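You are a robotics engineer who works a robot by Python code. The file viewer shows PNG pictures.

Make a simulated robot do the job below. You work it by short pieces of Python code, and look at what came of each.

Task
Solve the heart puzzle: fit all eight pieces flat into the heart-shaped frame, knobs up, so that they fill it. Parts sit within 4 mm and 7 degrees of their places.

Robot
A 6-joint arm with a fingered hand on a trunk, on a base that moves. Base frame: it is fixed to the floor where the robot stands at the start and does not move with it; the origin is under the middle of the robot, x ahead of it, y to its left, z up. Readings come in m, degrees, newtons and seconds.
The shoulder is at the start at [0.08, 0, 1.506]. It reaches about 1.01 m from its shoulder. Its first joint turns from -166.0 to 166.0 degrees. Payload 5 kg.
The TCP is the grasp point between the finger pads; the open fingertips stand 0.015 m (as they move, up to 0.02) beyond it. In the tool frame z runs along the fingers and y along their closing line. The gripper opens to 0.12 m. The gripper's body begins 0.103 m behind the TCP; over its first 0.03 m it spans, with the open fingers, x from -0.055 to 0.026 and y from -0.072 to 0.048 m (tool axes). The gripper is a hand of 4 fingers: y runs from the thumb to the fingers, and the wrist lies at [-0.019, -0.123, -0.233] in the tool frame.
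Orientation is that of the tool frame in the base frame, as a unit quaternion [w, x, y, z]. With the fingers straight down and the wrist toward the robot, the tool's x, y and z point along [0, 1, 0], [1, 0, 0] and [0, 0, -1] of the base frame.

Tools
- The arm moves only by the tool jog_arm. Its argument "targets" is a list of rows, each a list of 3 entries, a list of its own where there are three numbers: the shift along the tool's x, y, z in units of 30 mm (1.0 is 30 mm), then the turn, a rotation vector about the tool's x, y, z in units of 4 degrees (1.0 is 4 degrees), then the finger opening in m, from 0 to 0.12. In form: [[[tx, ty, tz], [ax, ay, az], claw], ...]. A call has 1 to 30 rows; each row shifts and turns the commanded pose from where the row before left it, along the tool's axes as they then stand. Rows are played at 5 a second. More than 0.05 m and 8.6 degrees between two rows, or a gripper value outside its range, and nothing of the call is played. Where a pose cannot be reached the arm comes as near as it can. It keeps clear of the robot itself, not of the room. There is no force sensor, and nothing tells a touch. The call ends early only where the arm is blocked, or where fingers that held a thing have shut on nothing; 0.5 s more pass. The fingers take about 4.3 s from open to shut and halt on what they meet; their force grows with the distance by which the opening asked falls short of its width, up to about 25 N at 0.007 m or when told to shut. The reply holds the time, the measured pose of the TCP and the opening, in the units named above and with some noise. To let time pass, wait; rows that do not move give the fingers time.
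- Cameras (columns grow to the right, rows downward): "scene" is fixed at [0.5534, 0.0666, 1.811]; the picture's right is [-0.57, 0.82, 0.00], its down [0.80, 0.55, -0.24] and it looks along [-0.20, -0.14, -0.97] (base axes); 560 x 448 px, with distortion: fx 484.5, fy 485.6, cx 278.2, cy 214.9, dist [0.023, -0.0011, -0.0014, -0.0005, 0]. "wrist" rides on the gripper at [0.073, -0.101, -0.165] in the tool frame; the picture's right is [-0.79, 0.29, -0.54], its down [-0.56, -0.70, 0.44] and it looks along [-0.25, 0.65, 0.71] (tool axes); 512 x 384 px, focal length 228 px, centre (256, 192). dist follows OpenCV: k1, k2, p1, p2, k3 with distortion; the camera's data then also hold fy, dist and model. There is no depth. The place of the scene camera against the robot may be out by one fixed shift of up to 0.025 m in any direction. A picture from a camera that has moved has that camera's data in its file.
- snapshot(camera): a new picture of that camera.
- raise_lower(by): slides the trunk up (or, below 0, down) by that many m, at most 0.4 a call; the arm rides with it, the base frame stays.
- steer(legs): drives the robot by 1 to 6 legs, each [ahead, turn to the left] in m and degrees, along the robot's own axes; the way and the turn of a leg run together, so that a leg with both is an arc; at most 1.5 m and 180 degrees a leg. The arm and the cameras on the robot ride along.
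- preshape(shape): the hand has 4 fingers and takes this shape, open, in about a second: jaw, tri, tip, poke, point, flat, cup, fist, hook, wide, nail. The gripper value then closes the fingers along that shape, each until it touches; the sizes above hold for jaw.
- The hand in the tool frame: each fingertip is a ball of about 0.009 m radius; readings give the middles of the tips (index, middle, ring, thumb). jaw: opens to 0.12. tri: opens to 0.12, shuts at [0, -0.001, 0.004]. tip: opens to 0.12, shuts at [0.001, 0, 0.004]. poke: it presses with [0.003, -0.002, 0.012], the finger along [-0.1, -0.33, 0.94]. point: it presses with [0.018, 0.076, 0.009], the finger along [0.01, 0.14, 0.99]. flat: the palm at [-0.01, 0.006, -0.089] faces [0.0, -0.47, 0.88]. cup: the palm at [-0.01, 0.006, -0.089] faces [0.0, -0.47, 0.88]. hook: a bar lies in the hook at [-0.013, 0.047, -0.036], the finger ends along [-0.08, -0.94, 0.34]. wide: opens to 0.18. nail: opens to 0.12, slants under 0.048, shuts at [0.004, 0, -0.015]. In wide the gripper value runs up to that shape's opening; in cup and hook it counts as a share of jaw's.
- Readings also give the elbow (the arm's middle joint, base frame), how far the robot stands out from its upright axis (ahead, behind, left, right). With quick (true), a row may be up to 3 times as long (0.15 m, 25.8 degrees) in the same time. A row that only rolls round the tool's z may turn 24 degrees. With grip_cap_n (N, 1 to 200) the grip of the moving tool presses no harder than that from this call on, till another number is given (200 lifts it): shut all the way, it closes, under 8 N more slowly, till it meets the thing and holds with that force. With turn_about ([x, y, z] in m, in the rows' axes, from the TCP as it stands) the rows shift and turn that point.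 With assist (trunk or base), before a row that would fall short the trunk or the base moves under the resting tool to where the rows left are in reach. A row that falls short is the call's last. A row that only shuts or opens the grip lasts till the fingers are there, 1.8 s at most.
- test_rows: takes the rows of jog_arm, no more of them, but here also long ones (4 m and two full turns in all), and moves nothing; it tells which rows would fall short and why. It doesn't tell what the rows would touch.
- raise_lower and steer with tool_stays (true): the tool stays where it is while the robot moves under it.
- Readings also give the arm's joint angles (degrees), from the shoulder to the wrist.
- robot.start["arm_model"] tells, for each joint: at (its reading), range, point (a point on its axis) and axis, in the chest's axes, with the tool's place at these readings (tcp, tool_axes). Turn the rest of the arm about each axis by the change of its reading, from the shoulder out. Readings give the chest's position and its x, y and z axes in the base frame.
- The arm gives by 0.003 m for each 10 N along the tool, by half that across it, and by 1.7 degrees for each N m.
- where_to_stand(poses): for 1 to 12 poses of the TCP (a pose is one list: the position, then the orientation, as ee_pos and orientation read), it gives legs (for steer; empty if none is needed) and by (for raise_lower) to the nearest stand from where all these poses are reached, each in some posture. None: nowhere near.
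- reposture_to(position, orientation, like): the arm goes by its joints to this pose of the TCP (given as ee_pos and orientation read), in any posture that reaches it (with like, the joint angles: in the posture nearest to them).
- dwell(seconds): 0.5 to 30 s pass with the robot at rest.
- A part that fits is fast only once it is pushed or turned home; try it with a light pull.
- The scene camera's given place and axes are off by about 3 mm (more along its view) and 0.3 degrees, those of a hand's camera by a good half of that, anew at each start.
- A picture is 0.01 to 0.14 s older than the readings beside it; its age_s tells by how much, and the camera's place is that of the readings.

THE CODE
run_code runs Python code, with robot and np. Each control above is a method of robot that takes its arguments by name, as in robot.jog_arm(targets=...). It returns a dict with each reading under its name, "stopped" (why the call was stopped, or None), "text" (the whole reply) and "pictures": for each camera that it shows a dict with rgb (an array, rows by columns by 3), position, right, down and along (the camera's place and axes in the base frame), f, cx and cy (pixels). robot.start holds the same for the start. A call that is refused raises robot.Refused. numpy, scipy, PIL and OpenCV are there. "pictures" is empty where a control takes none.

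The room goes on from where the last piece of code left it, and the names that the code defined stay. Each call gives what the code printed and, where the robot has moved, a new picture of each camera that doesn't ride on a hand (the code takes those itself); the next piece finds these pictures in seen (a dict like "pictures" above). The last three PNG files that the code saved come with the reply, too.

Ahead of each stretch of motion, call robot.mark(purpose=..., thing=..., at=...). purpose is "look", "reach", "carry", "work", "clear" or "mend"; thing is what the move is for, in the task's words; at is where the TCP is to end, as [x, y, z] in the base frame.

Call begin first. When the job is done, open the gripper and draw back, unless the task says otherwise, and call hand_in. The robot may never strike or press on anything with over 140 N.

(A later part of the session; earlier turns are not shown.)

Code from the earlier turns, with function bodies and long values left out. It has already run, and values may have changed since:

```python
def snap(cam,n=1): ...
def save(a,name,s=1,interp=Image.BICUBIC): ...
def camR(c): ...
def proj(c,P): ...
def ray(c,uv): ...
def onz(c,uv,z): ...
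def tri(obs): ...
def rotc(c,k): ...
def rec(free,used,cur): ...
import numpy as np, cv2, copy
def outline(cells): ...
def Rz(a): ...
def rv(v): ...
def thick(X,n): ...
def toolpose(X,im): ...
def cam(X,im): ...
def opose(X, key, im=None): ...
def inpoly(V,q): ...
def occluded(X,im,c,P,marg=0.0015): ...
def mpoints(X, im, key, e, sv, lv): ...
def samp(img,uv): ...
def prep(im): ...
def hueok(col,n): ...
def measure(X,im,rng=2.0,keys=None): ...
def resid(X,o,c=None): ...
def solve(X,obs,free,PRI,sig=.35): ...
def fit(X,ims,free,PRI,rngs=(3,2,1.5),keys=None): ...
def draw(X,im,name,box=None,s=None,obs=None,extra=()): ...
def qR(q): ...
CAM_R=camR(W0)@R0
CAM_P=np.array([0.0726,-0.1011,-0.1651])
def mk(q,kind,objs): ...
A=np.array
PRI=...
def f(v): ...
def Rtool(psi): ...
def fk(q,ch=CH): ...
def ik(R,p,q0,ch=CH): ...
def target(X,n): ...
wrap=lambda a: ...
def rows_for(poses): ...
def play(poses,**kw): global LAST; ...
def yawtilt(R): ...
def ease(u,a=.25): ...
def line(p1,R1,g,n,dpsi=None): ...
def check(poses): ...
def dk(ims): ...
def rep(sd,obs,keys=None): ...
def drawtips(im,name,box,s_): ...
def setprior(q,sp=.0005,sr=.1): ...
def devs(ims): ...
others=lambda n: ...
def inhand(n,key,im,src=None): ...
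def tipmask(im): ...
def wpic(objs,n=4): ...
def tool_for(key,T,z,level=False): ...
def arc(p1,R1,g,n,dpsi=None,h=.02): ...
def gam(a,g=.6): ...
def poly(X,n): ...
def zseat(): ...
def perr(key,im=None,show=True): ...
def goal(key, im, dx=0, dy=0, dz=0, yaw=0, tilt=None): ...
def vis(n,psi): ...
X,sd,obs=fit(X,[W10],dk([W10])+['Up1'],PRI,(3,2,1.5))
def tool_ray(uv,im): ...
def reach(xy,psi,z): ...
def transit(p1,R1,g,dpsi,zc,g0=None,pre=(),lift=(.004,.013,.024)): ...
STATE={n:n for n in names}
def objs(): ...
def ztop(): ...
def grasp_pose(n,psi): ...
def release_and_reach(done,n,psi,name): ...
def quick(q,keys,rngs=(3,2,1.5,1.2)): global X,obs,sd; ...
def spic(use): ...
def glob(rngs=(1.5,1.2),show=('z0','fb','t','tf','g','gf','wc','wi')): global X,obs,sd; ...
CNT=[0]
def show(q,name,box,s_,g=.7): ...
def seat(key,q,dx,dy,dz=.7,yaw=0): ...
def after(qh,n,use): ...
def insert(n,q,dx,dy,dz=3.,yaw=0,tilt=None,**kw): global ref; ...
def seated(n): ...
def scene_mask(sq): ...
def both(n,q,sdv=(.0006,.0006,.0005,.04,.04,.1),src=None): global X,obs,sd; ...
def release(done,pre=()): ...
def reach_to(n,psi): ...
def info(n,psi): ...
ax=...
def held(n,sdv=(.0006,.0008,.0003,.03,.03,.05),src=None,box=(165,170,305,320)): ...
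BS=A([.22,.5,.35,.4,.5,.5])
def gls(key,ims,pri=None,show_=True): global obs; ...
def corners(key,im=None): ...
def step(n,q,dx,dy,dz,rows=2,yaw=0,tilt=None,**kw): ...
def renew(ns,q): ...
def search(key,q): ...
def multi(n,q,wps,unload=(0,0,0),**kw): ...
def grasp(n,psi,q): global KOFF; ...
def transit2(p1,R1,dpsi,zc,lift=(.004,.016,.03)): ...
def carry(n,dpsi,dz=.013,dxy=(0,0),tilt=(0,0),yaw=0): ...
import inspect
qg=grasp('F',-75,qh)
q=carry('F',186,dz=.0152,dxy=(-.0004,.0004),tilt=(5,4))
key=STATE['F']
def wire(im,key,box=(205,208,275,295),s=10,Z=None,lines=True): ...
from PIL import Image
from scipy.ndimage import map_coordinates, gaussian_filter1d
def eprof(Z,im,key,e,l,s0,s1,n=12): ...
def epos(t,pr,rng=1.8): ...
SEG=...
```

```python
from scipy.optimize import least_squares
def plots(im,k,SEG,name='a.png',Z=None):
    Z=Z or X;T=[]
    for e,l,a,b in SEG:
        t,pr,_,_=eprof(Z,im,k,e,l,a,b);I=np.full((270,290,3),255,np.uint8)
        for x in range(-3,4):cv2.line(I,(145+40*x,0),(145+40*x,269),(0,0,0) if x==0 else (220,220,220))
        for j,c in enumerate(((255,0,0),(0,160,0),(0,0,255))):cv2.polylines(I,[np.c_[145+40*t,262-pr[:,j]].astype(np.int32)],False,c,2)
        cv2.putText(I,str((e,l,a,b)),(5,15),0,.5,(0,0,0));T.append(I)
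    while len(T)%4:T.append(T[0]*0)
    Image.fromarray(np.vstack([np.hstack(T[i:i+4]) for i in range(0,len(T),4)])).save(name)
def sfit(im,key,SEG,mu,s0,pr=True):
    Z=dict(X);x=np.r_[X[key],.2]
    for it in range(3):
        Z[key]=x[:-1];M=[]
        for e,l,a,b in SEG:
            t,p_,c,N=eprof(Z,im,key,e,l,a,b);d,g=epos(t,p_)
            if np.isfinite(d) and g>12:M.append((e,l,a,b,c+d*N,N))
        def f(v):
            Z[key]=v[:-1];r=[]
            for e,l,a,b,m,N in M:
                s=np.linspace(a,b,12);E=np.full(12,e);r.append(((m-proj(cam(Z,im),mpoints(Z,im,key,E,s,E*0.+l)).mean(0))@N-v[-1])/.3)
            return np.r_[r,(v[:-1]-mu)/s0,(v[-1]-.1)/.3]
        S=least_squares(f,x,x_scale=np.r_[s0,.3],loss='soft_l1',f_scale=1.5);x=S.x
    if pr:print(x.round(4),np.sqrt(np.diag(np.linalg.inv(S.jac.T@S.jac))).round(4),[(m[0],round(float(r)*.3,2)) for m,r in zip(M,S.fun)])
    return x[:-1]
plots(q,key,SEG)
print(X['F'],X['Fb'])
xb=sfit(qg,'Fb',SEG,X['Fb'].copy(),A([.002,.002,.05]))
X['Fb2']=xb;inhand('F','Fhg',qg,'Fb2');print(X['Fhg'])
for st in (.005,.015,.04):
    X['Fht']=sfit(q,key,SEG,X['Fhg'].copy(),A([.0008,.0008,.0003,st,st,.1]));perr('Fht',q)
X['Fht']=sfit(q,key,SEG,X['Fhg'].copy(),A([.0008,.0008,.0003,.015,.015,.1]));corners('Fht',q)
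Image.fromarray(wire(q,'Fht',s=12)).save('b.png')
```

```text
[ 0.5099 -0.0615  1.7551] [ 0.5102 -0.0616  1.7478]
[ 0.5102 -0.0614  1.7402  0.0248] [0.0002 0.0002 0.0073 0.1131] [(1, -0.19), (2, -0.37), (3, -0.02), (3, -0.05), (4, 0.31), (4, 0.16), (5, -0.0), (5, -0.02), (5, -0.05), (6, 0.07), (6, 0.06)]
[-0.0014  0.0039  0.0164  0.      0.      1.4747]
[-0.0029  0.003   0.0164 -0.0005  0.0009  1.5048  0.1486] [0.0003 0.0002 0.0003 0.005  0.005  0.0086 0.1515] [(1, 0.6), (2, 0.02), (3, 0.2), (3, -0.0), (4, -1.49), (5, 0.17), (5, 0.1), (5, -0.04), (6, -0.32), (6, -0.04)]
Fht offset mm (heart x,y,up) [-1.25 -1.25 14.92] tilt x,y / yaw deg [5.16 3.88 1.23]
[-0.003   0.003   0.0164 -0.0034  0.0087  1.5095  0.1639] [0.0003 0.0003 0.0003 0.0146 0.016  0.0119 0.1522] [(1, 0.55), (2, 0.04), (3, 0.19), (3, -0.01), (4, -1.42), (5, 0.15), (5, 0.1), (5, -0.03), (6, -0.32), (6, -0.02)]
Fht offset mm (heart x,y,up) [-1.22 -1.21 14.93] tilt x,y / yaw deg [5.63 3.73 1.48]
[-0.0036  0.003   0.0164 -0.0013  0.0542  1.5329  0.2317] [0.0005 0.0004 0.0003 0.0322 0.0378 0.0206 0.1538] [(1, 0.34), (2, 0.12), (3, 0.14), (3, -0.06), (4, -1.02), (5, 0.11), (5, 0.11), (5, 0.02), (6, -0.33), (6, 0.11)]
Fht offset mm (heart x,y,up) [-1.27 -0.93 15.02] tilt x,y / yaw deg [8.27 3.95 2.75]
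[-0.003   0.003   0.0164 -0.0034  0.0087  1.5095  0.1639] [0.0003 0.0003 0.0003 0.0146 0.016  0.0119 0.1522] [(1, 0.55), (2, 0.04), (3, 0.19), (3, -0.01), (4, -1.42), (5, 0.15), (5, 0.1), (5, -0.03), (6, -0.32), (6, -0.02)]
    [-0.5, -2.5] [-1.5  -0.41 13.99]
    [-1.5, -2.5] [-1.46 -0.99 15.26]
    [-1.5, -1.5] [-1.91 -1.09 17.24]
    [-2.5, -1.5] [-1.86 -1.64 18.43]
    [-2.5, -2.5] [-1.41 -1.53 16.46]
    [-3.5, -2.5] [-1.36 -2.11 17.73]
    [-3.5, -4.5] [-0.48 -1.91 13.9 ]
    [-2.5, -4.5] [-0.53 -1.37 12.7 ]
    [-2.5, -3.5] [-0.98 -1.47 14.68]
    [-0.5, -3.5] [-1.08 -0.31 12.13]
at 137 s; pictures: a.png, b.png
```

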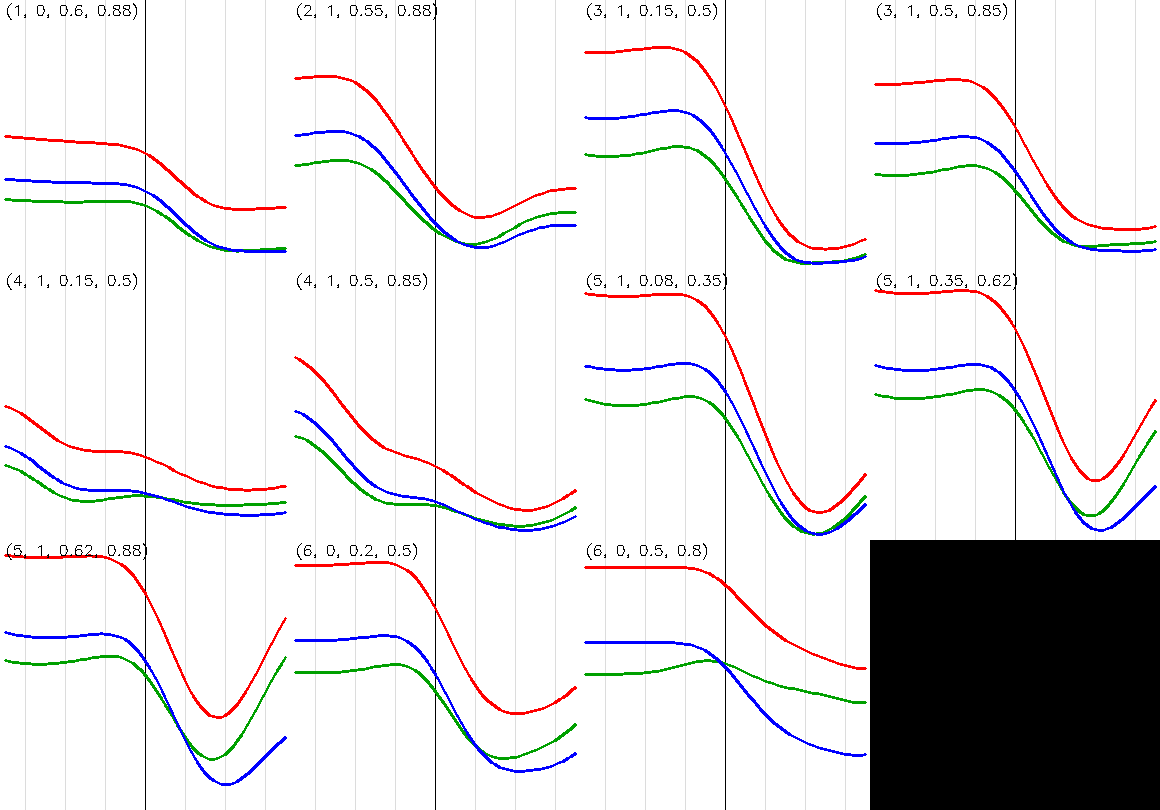

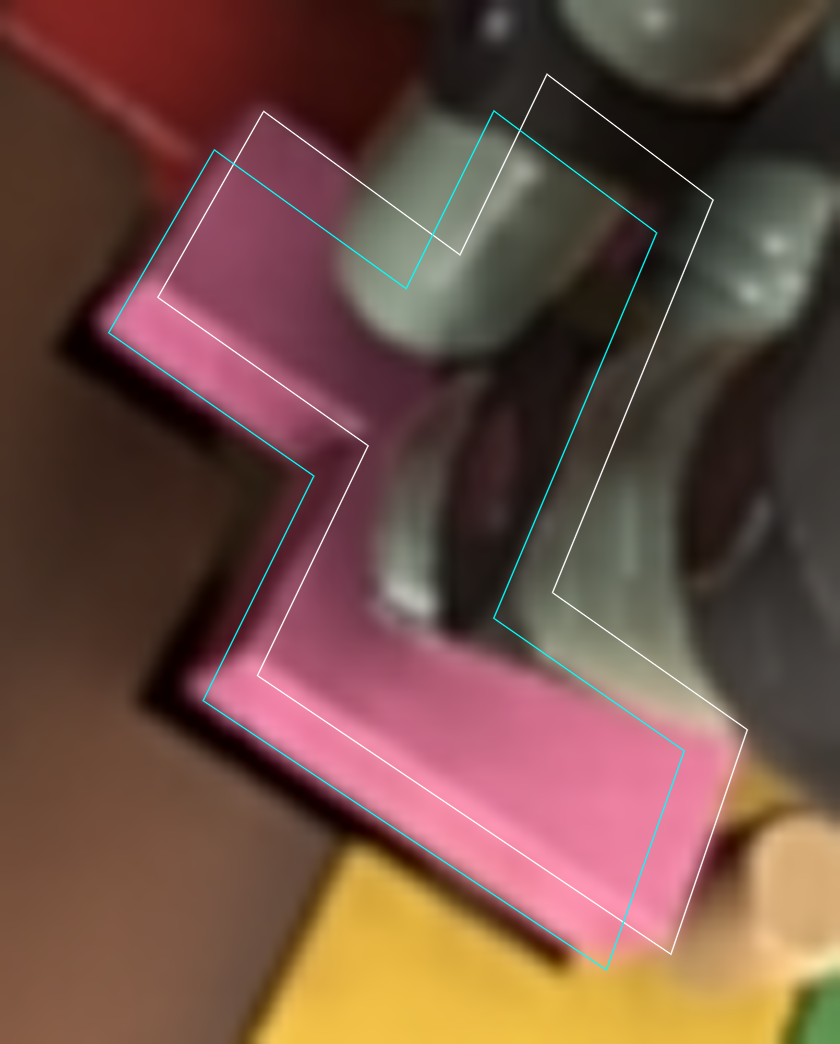

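```python
def epos(t,pr,rng=1.8):
    g=np.linalg.norm(gaussian_filter1d(pr,4,axis=0,order=1,mode='nearest'),axis=1);pk=[i for i in range(1,len(t)-1) if abs(t[i]-.3)<=rng and g[i]>=g[i-1] and g[i]>=g[i+1]]
    if not pk:return np.nan,0
    i=max(pk,key=lambda i:g[i]);return t[i]+.05*(g[i-1]-g[i+1])/(g[i-1]-2*g[i]+g[i+1]),g[i]*10
SEG2=[s for s in SEG if s[0]!=2]
for st in (.005,.015,.04):
    X['Fht']=sfit(q,key,SEG2,X['Fhg'].copy(),A([.0008,.0008,.0003,st,st,.1]));perr('Fht',q)
X['Fht']=sfit(q,key,SEG2,X['Fhg'].copy(),A([.0008,.0008,.0003,.015,.015,.1]));corners('Fht',q)
Image.fromarray(wire(q,'Fht',s=12)).save('b.png')
for o in measure(X,q,1.4):
    r=resid(X,o);print(o['key'],[(int(e),int(t),int(((o['e']==e)&(o['ty']==t)).sum()),round(float(r[(o['e']==e)&(o['ty']==t)].mean()),2)) for e,t in sorted(set(zip(o['e'],o['ty'])))])
```

```text
[-0.0019  0.0034  0.0163  0.0005 -0.001   1.5079  0.6279] [0.0003 0.0002 0.0003 0.005  0.005  0.0082 0.1244] [(1, -0.1), (3, -0.01), (3, -0.17), (4, 0.07), (4, 0.14), (5, 0.08), (5, 0.08), (5, -0.04), (6, 0.05), (6, 0.28)]
Fht offset mm (heart x,y,up) [-0.93 -0.3  15.05] tilt x,y / yaw deg [5.05 3.92 1.42]
[-0.0018  0.0034  0.0163  0.0033 -0.008   1.5033  0.612 ] [0.0003 0.0002 0.0003 0.0144 0.0149 0.0116 0.1254] [(1, -0.06), (3, 0.01), (3, -0.16), (4, 0.07), (4, 0.11), (5, 0.1), (5, 0.08), (5, -0.05), (6, 0.03), (6, 0.24)]
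Fht offset mm (heart x,y,up) [-0.95 -0.36 15.04] tilt x,y / yaw deg [4.63 4.06 1.18]
[-0.0016  0.0035  0.0164  0.0069 -0.0264  1.4922  0.5768] [0.0004 0.0003 0.0003 0.0312 0.0298 0.0175 0.1288] [(1, 0.02), (3, 0.05), (3, -0.12), (4, 0.07), (4, 0.03), (5, 0.14), (5, 0.09), (5, -0.08), (6, -0.01), (6, 0.16)]
Fht offset mm (heart x,y,up) [-0.97 -0.55 15.01] tilt x,y / yaw deg [3.54 4.21 0.58]
[-0.0018  0.0034  0.0163  0.0033 -0.008   1.5033  0.612 ] [0.0003 0.0002 0.0003 0.0144 0.0149 0.0116 0.1254] [(1, -0.06), (3, 0.01), (3, -0.16), (4, 0.07), (4, 0.11), (5, 0.1), (5, 0.08), (5, -0.05), (6, 0.03), (6, 0.24)]
    [-0.5, -2.5] [-1.2   0.29 13.75]
    [-1.5, -2.5] [-1.14 -0.18 15.15]
    [-1.5, -1.5] [-1.49 -0.25 16.77]
    [-2.5, -1.5] [-1.44 -0.68 18.08]
    [-2.5, -2.5] [-1.09 -0.61 16.46]
    [-3.5, -2.5] [-1.04 -1.08 17.85]
    [-3.5, -4.5] [-0.35 -0.95 14.7 ]
    [-2.5, -4.5] [-0.41 -0.51 13.38]
    [-2.5, -3.5] [-0.76 -0.58 15.01]
    [-0.5, -3.5] [-0.87  0.36 12.22]
U18p [(-1, 4, 3, 0.04), (2, 2, 1, -0.62), (3, 0, 12, -0.13), (4, 1, 12, 0.04), (5, 1, 26, -0.58), (6, 0, 17, -0.01)]
N33p [(1, 5, 2, -1.19), (2, 0, 10, -0.03), (4, 1, 12, -0.18)]
Fh37_ [(2, 5, 4, 0.56), (3, 1, 12, 0.78), (3, 2, 11, -0.3), (4, 1, 10, 0.33), (4, 2, 11, -0.62), (5, 1, 25, 0.74), (5, 2, 25, -0.61), (6, 0, 6, -0.29)]
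V16p [(0, 0, 15, 0.02), (4, 1, 5, 0.51), (5, 1, 10, -0.17)]
Wp [(-1, 4, 8, -0.2), (0, 0, 4, -0.16), (1, 5, 5, 0.28), (3, 0, 7, -0.02), (4, 0, 10, -0.03), (5, 0, 8, -0.15), (6, 1, 23, -0.37), (7, 0, 8, 0.03), (8, 1, 2, -0.02)]
H [(14, 0, 1, -0.71), (19, 0, 2, -0.26), (21, 0, 10, -0.77), (22, 0, 7, -0.33), (23, 0, 9, -0.07), (24, 0, 10, -0.27), (25, 0, 12, -0.26)]
O [(0, 0, 46, 0.04), (1, 0, 35, 0.07), (2, 0, 55, -0.04)]
at 137 s; pictures: b.png
```

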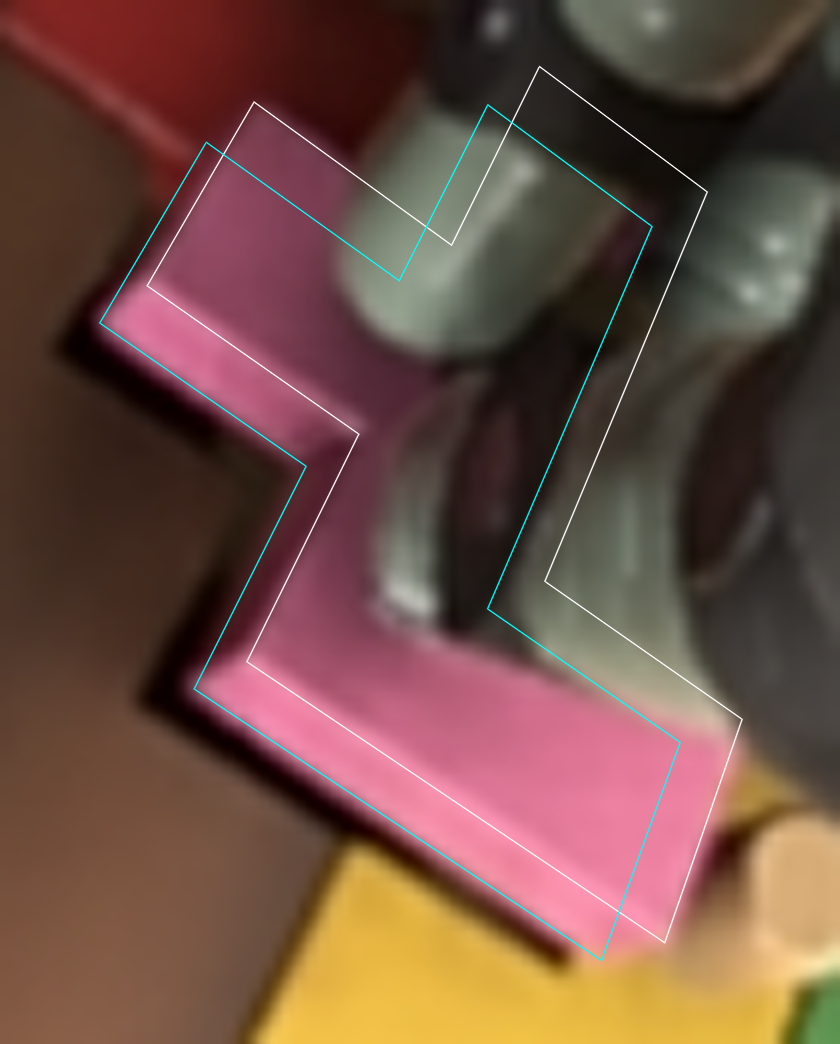

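```python
X[key]=X['Fht'].copy();X['Fh']=X['Fht'].copy()
def fstep(q,wps,unload=(0,0,0)):
    key=STATE['F'];P=[(*goal(key,q,*w),0.) for w in wps];P=[(p+A(unload)*1e-3,R,g) for p,R,g in P]
    t=robot.test_rows(targets=rows_for(P))['text'];assert t.startswith('every row'),t
    play(P);CNT[0]+=1;k2=f'Fh{CNT[0]}_';X[k2]=X[key].copy();PRI[k2]=(X[key].copy(),A([.0005,.0005,.0003,.015,.015,.04]));STATE['F']=k2
    q=wpic(objs(),8);q['use']=[k for k in q['objs'] if k!=k2];quick(q,[],(3,2,1.5,1.2))
    X[k2]=sfit(q,k2,SEG2,*PRI[k2]);perr(k2,q);perr(key,q);corners(k2,q);print('chest',LAST['chest position'],LAST['chest axes'][2])
    show(q,'a.png',(180,180,300,315),9);Image.fromarray(np.hstack([wire(q,k2,s=9),wire(q,k2,s=9,lines=False)])).save('b.png');return q
q=fstep(q,[(-.4,.4,13,0,(5,4)),(-.3,.3,10.3,0,(5,4))])
```

```text
t 137.4 stopped None pos [0.504, 0.1487, 0.8751] err mm [-0.6 -1.   0.6] deg [-0.1  -0.28  0.2 ] gap 0.0 
 tips [[0.0113, 0.007, 0.005], [-0.0117, 0.0109, 0.005], [-0.0327, -0.005, -0.0768], [-0.0008, -0.0115, 0.0038]] q [-7.1, 18.4, 0.0, 74.6, 32.2, -104.7, -97.0]
d_w72 [-0.0006  0.     -0.0005  0.0003 -0.0012 -0.0016] [0.0001 0.0001 0.0001 0.0012 0.0012 0.0008]
w72:U18p:72:0.14 w72:N33p:23:0.41 w72:V16p:29:0.26 w72:Wp:74:0.33 w72:H:30:0.33 w72:O:125:0.15
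w72 fit-cmd [ 0.77 -0.98 -0.42] [-0.03 -0.29  0.11]
[-0.0017  0.0035  0.0163  0.0007 -0.0087  1.514   0.5367] [0.0003 0.0002 0.0003 0.0141 0.0133 0.011  0.1334] [(1, 0.1), (3, 0.03), (3, 0.0), (4, 0.11), (5, 0.18), (5, -0.01), (5, -0.15), (6, 0.02), (6, 0.04)]
Fh38_ offset mm (heart x,y,up) [-0.31 -0.15 10.53] tilt x,y / yaw deg [4.7  3.93 0.76]
Fh37_ offset mm (heart x,y,up) [-0.48 -0.27 10.5 ] tilt x,y / yaw deg [4.7  4.1  0.16]
    [-0.5, -2.5] [-0.48  0.29  9.31]
    [-1.5, -2.5] [-0.44 -0.03 10.67]
    [-1.5, -1.5] [-0.65 -0.1  12.31]
    [-2.5, -1.5] [-0.6  -0.4  13.59]
    [-2.5, -2.5] [-0.39 -0.33 11.94]
    [-3.5, -2.5] [-0.34 -0.65 13.3 ]
    [-3.5, -4.5] [ 0.06 -0.52 10.11]
    [-2.5, -4.5] [ 0.02 -0.22  8.83]
    [-2.5, -3.5] [-0.19 -0.29 10.48]
    [-0.5, -3.5] [-0.29  0.36  7.76]
chest [0.0001, 0.0009, 1.5056] [0.0001, 0.0, 1.0]
at 137 s; pictures: scene, a.png, b.png
```

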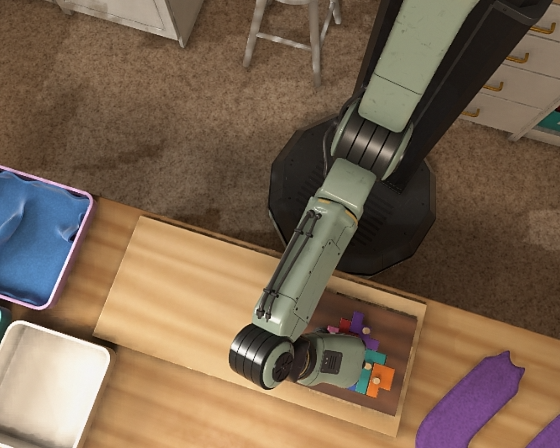

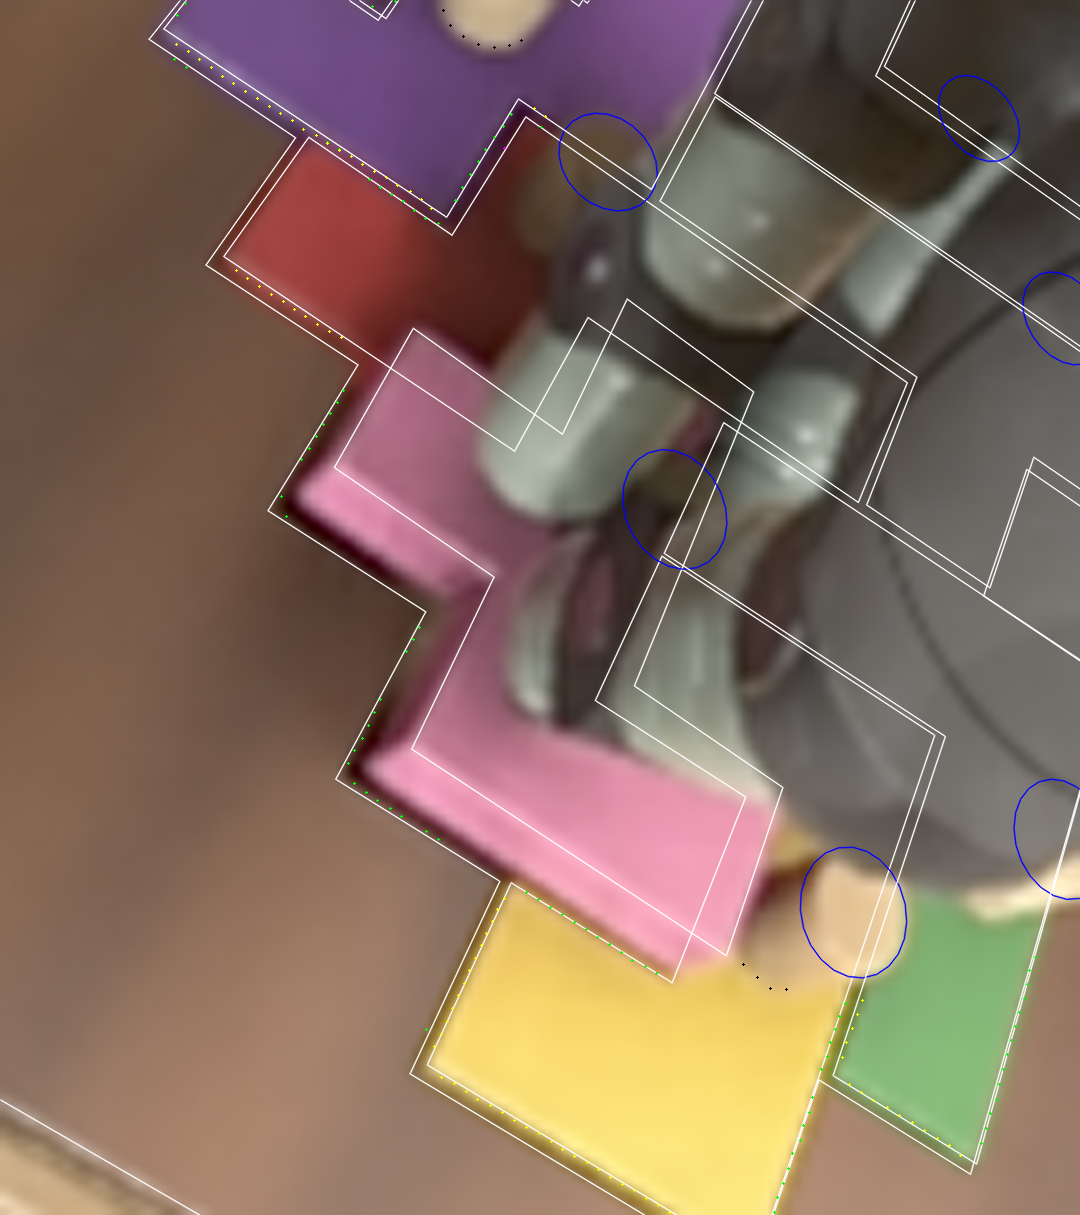

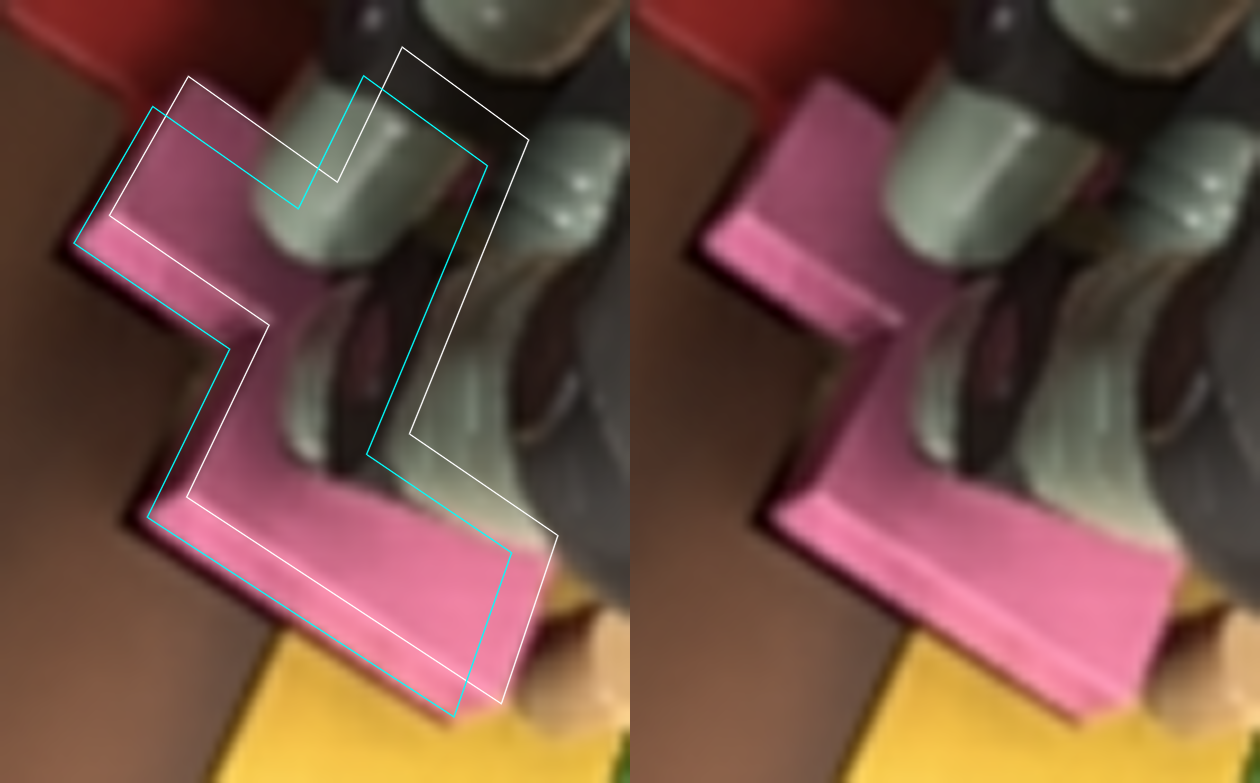

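```python
X['Fh38_']=(X['Fh38_']+X['Fh37_'])/2
q=fstep(q,[(.1,-.1,8.5,0,(4.2,3.4)),(.2,-.1,6.2,0,(2.5,2))])
```

```text
t 138.1 stopped None pos [0.503, 0.1479, 0.8685] err mm [-0.6 -1.2 -1.7] deg [-0.02 -0.06 -0.23] gap 0.0 
 tips [[0.0113, 0.007, 0.005], [-0.0117, 0.0109, 0.005], [-0.0327, -0.005, -0.0768], [-0.0008, -0.0115, 0.0038]] q [-5.9, 17.0, 0.0, 75.6, 34.2, -103.0, -98.6]
d_w73 [-0.0007 -0.0005  0.0005  0.0007  0.0001  0.0001] [0.0001 0.0001 0.0001 0.0012 0.0012 0.0008]
w73:U18p:71:0.20 w73:N33p:29:0.33 w73:V16p:30:0.25 w73:Wp:72:0.48 w73:H:33:0.84 w73:O:139:0.13
w73 fit-cmd [ 0.15 -0.93 -0.95] [ 0.03 -0.19 -0.08]
[-0.0019  0.0035  0.0163  0.0032 -0.0096  1.5081  0.3646] [0.0003 0.0002 0.0003 0.0139 0.0136 0.011  0.1576] [(1, 0.1), (3, 0.07), (3, 0.06), (5, -0.07), (5, -0.0), (5, 0.05), (6, -0.0), (6, 0.04)]
Fh39_ offset mm (heart x,y,up) [0.43 0.37 5.7 ] tilt x,y / yaw deg [ 2.52  1.96 -0.2 ]
Fh38_ offset mm (heart x,y,up) [0.46 0.51 5.68] tilt x,y / yaw deg [ 2.59  1.9  -0.17]
    [-0.5, -2.5] [0.46 0.28 5.1 ]
    [-1.5, -2.5] [0.47 0.34 5.79]
    [-1.5, -1.5] [0.55 0.32 6.66]
    [-2.5, -1.5] [0.56 0.37 7.31]
    [-2.5, -2.5] [0.48 0.39 6.43]
    [-3.5, -2.5] [0.49 0.44 7.11]
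    [-3.5, -4.5] [0.33 0.48 5.41]
    [-2.5, -4.5] [0.32 0.43 4.77]
    [-2.5, -3.5] [0.4  0.41 5.65]
    [-0.5, -3.5] [0.38 0.3  4.28]
chest [-0.0004, 0.0007, 1.5055] [-0.0003, -0.0002, 1.0]
at 138 s; pictures: scene, a.png, b.png
```

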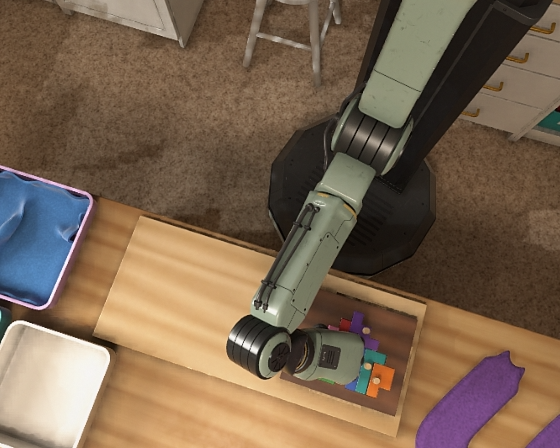

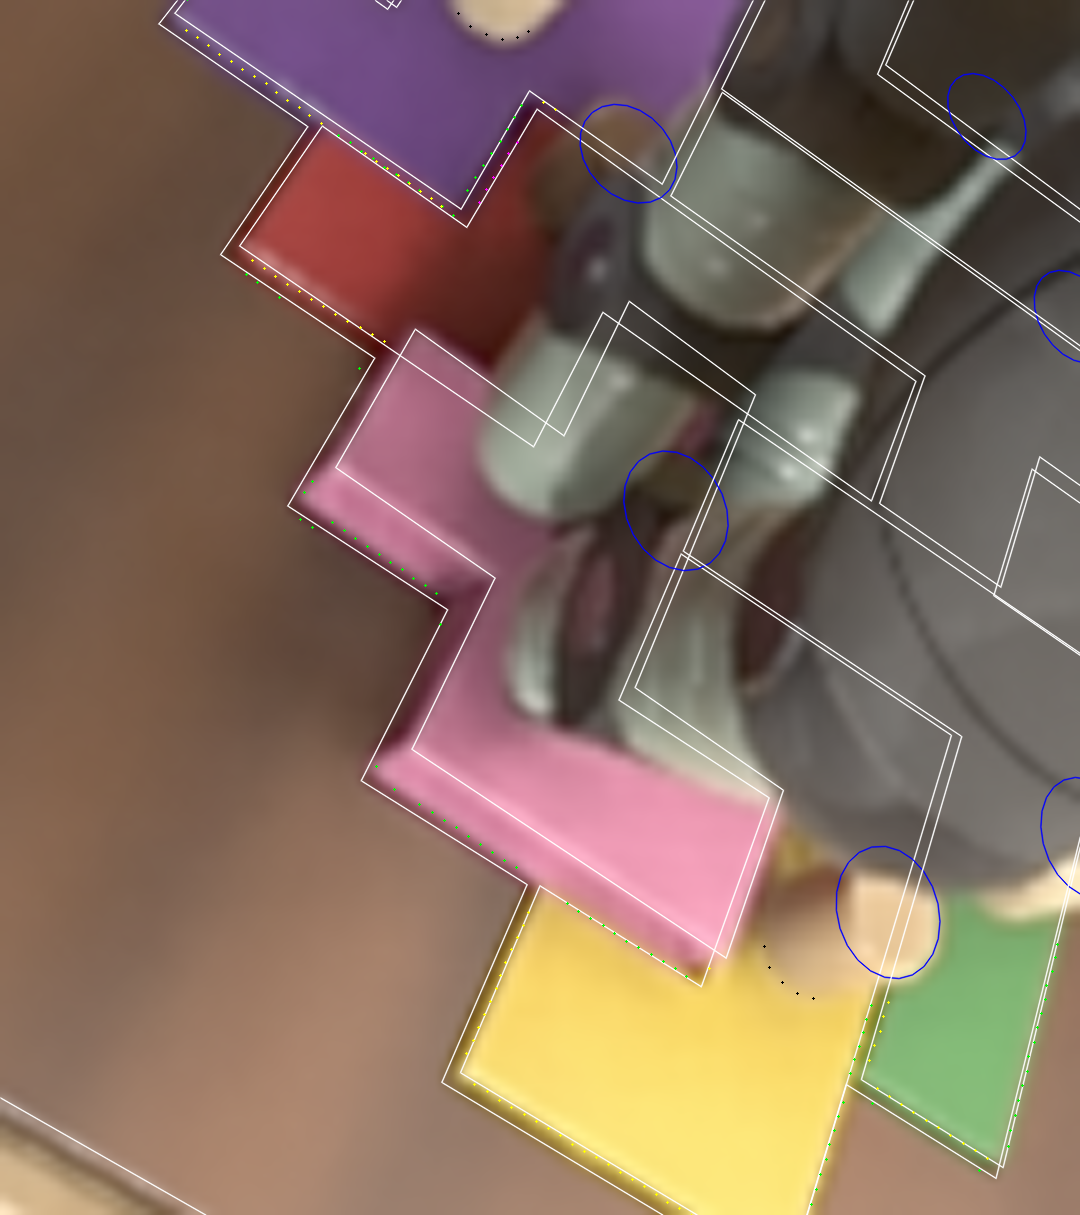

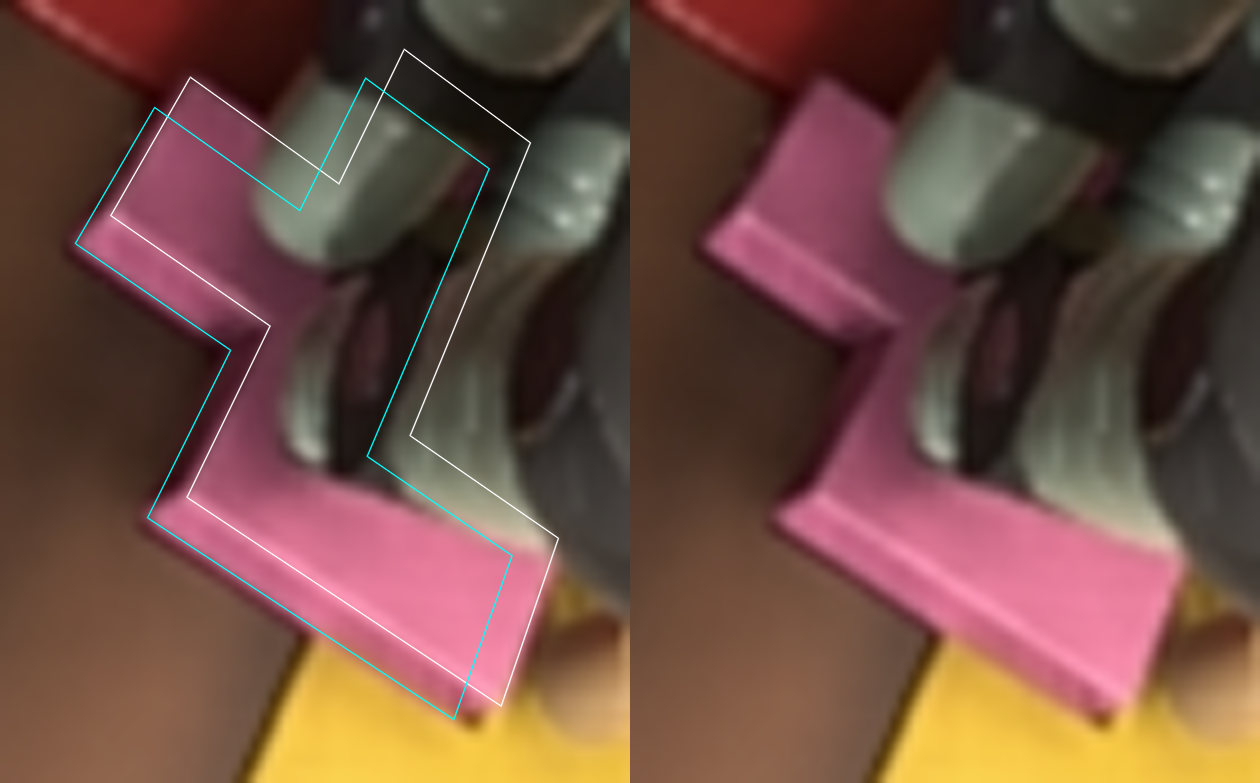

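```python
SEG2=[(1,0,.6,.88),(6,0,.2,.5),(6,0,.5,.8)]
q=fstep(q,[(.25,-.25,4.2,0,(1.5,1.2)),(.1,-.1,.8,0,(0,0))])
```

```text
t 138.8 stopped None pos [0.5037, 0.1468, 0.8648] err mm [ 0.3 -0.9 -0.3] deg [-0.29 -0.13 -0.1 ] gap 0.0 
 tips [[0.0113, 0.007, 0.005], [-0.0117, 0.0109, 0.005], [-0.0327, -0.005, -0.0768], [-0.0008, -0.0115, 0.0038]] q [-4.7, 15.7, 0.0, 76.3, 35.9, -101.7, -101.3]
d_w74 [ 0.0006  0.0009  0.0003  0.0004  0.0003 -0.0015] [0.0001 0.0001 0.0001 0.0012 0.0011 0.0008]
w74:U18p:74:0.31 w74:N33p:33:0.47 w74:V16p:25:0.33 w74:Wp:64:0.42 w74:H:51:0.20 w74:O:151:0.21
w74 fit-cmd [ 0.36 -0.71  0.15] [-0.25 -0.26 -0.02]
[-0.002   0.0035  0.0163  0.0027 -0.0111  1.5054  0.1762] [0.0004 0.0004 0.0003 0.0146 0.014  0.0208 0.2488] [(1, 0.03), (6, -0.02), (6, 0.07)]
Fh40_ offset mm (heart x,y,up) [ 0.22 -0.5   1.92] tilt x,y / yaw deg [-0.07  0.26 -0.09]
Fh39_ offset mm (heart x,y,up) [ 0.12 -0.36  1.88] tilt x,y / yaw deg [0.01 0.29 0.07]
    [-0.5, -2.5] [ 0.23 -0.54  1.78]
    [-1.5, -2.5] [ 0.23 -0.51  1.87]
    [-1.5, -1.5] [ 0.26 -0.51  1.84]
    [-2.5, -1.5] [ 0.26 -0.49  1.93]
    [-2.5, -2.5] [ 0.23 -0.49  1.95]
    [-3.5, -2.5] [ 0.23 -0.46  2.04]
    [-3.5, -4.5] [ 0.17 -0.46  2.09]
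    [-2.5, -4.5] [ 0.17 -0.48  2.01]
    [-2.5, -3.5] [ 0.2  -0.48  1.98]
    [-0.5, -3.5] [ 0.2  -0.54  1.8 ]
chest [-0.0001, 0.0006, 1.5055] [-0.0001, -0.0002, 1.0]
at 139 s; pictures: scene, a.png, b.png
```

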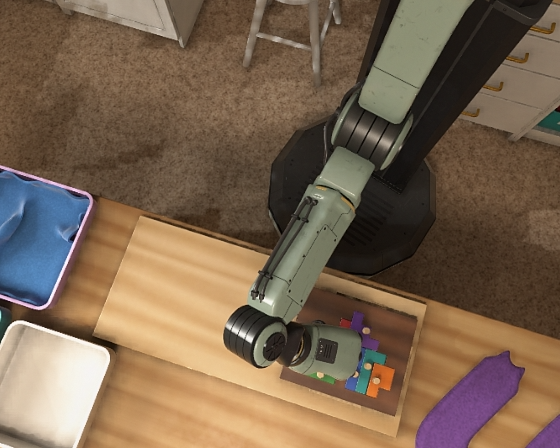

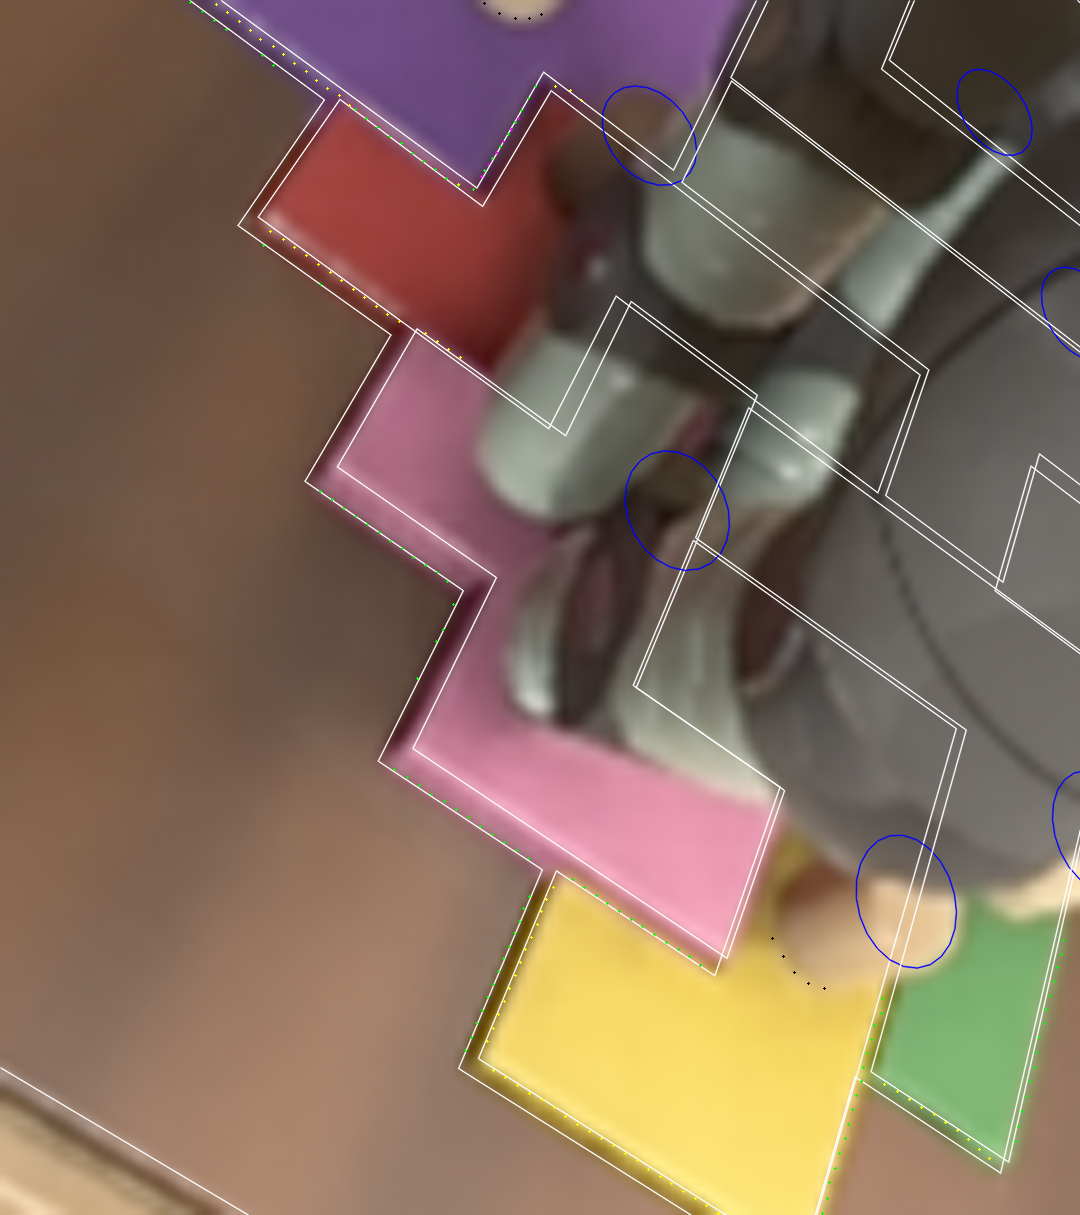

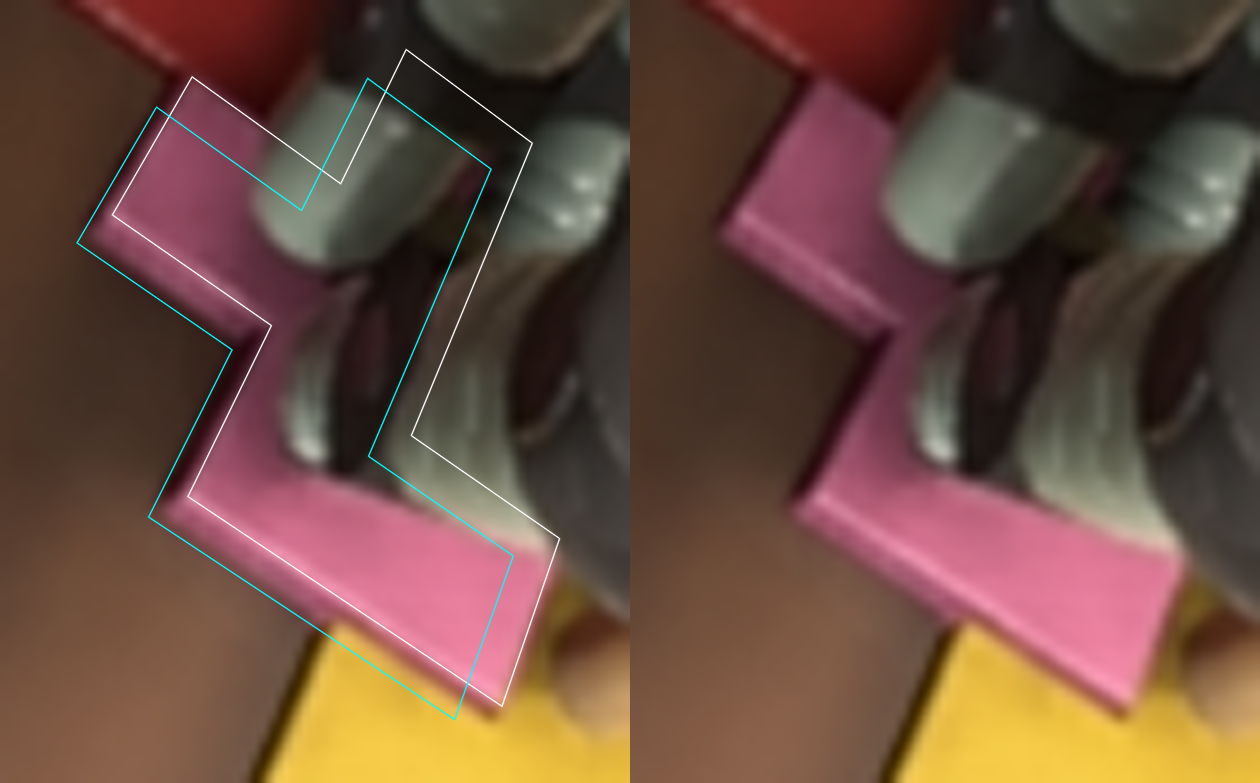

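```python
key=STATE['F'];q=release('F',[(*goal(key,q,.1,-.2,.6,0,(0,0)),0.)])
```

```text
t 139.1 stopped None pos [0.5032, 0.1484, 0.8645] err mm [0.  1.  0.7] deg [-0.09 -0.08 -0.08] gap 0.0 
 tips [[0.0113, 0.007, 0.005], [-0.0117, 0.0109, 0.005], [-0.0327, -0.005, -0.0768], [-0.0008, -0.0115, 0.0038]] q [-4.5, 15.9, 0.0, 75.8, 36.4, -101.6, -101.6]
t 140.6 stopped None pos [0.5023, 0.1478, 0.8625] err mm [-0.9  0.4 -1.3] deg [-0.09 -0.08 -0.08] gap 0.0154 
 tips [[0.0109, 0.0151, 0.0045], [-0.0113, 0.0156, 0.0055], [-0.0331, -0.0075, -0.0661], [-0.0001, -0.0161, 0.0022]] q [-4.5, 15.9, 0.0, 75.6, 36.3, -101.5, -101.7]
d_w75 [-0.0001 -0.0002 -0.0001  0.0009  0.0011 -0.0009] [0.0001 0.0001 0.0001 0.0012 0.0011 0.0008]
Fp [0.5037 0.1496 5.0512] [0.0003 0.0002 0.0096]
w75:U18p:65:0.28 w75:N33p:38:0.41 w75:Fp:57:0.31 w75:V16p:17:0.20 w75:Wp:62:0.43 w75:H:40:0.45 w75:O:147:0.22
w75 fit-cmd [ 0.47 -0.05 -0.78] [-0.01 -0.21 -0.07]
Fp offset mm (heart x,y,up) [-0.84  0.46  0.  ] tilt x,y / yaw deg [0.   0.   2.37]
at 141 s; pictures: scene, a.png
```

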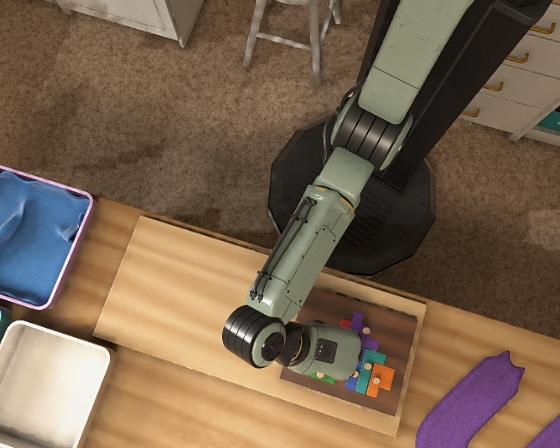

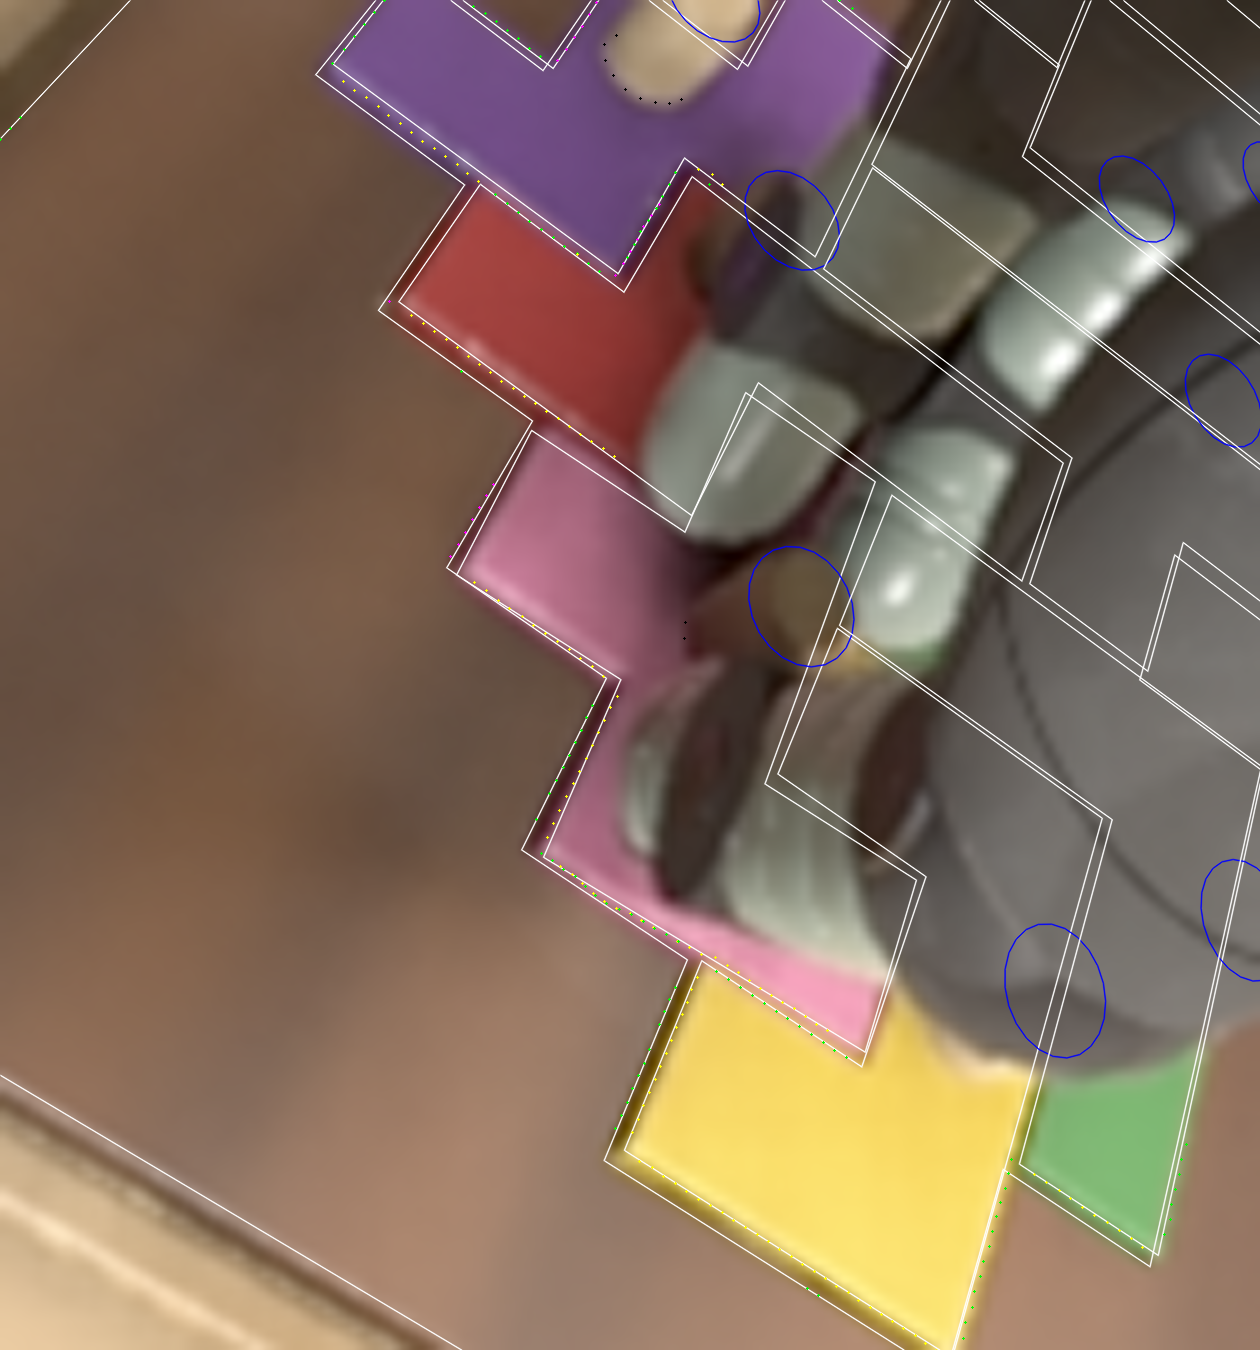

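```python
V=poly(X,'H');E=np.arange(len(V));PH=mpoints(X,None,'H',E,E*0.,E*0.)
Ic=np.clip(q['rgb'],0,255).astype(np.uint8);T=[]
for p,psi in (((.5,-.03,.96),105),((.5,-.03,.96),85),((.5,.0,.96),70),((.5,-.0,1.0),85),((.48,.02,.97),60),((.54,0,.97),90)):
    R=Rtool(psi);c=A(p)+R@CAM_P;Rc=CAM_R@R.T;w=(PH-c)@Rc.T;uv=w[:,:2]/w[:,2:]*228+[256,192]
    I=Ic.copy();cv2.polylines(I,[uv.astype(np.int32)],True,(0,255,255),1);cv2.putText(I,str((p,psi)),(5,15),0,.5,(255,255,255));T.append(I)
Image.fromarray(np.vstack([np.hstack(T[:2]),np.hstack(T[2:4]),np.hstack(T[4:])])).save('a.png')
```

```text
at 141 s; pictures: a.png
```

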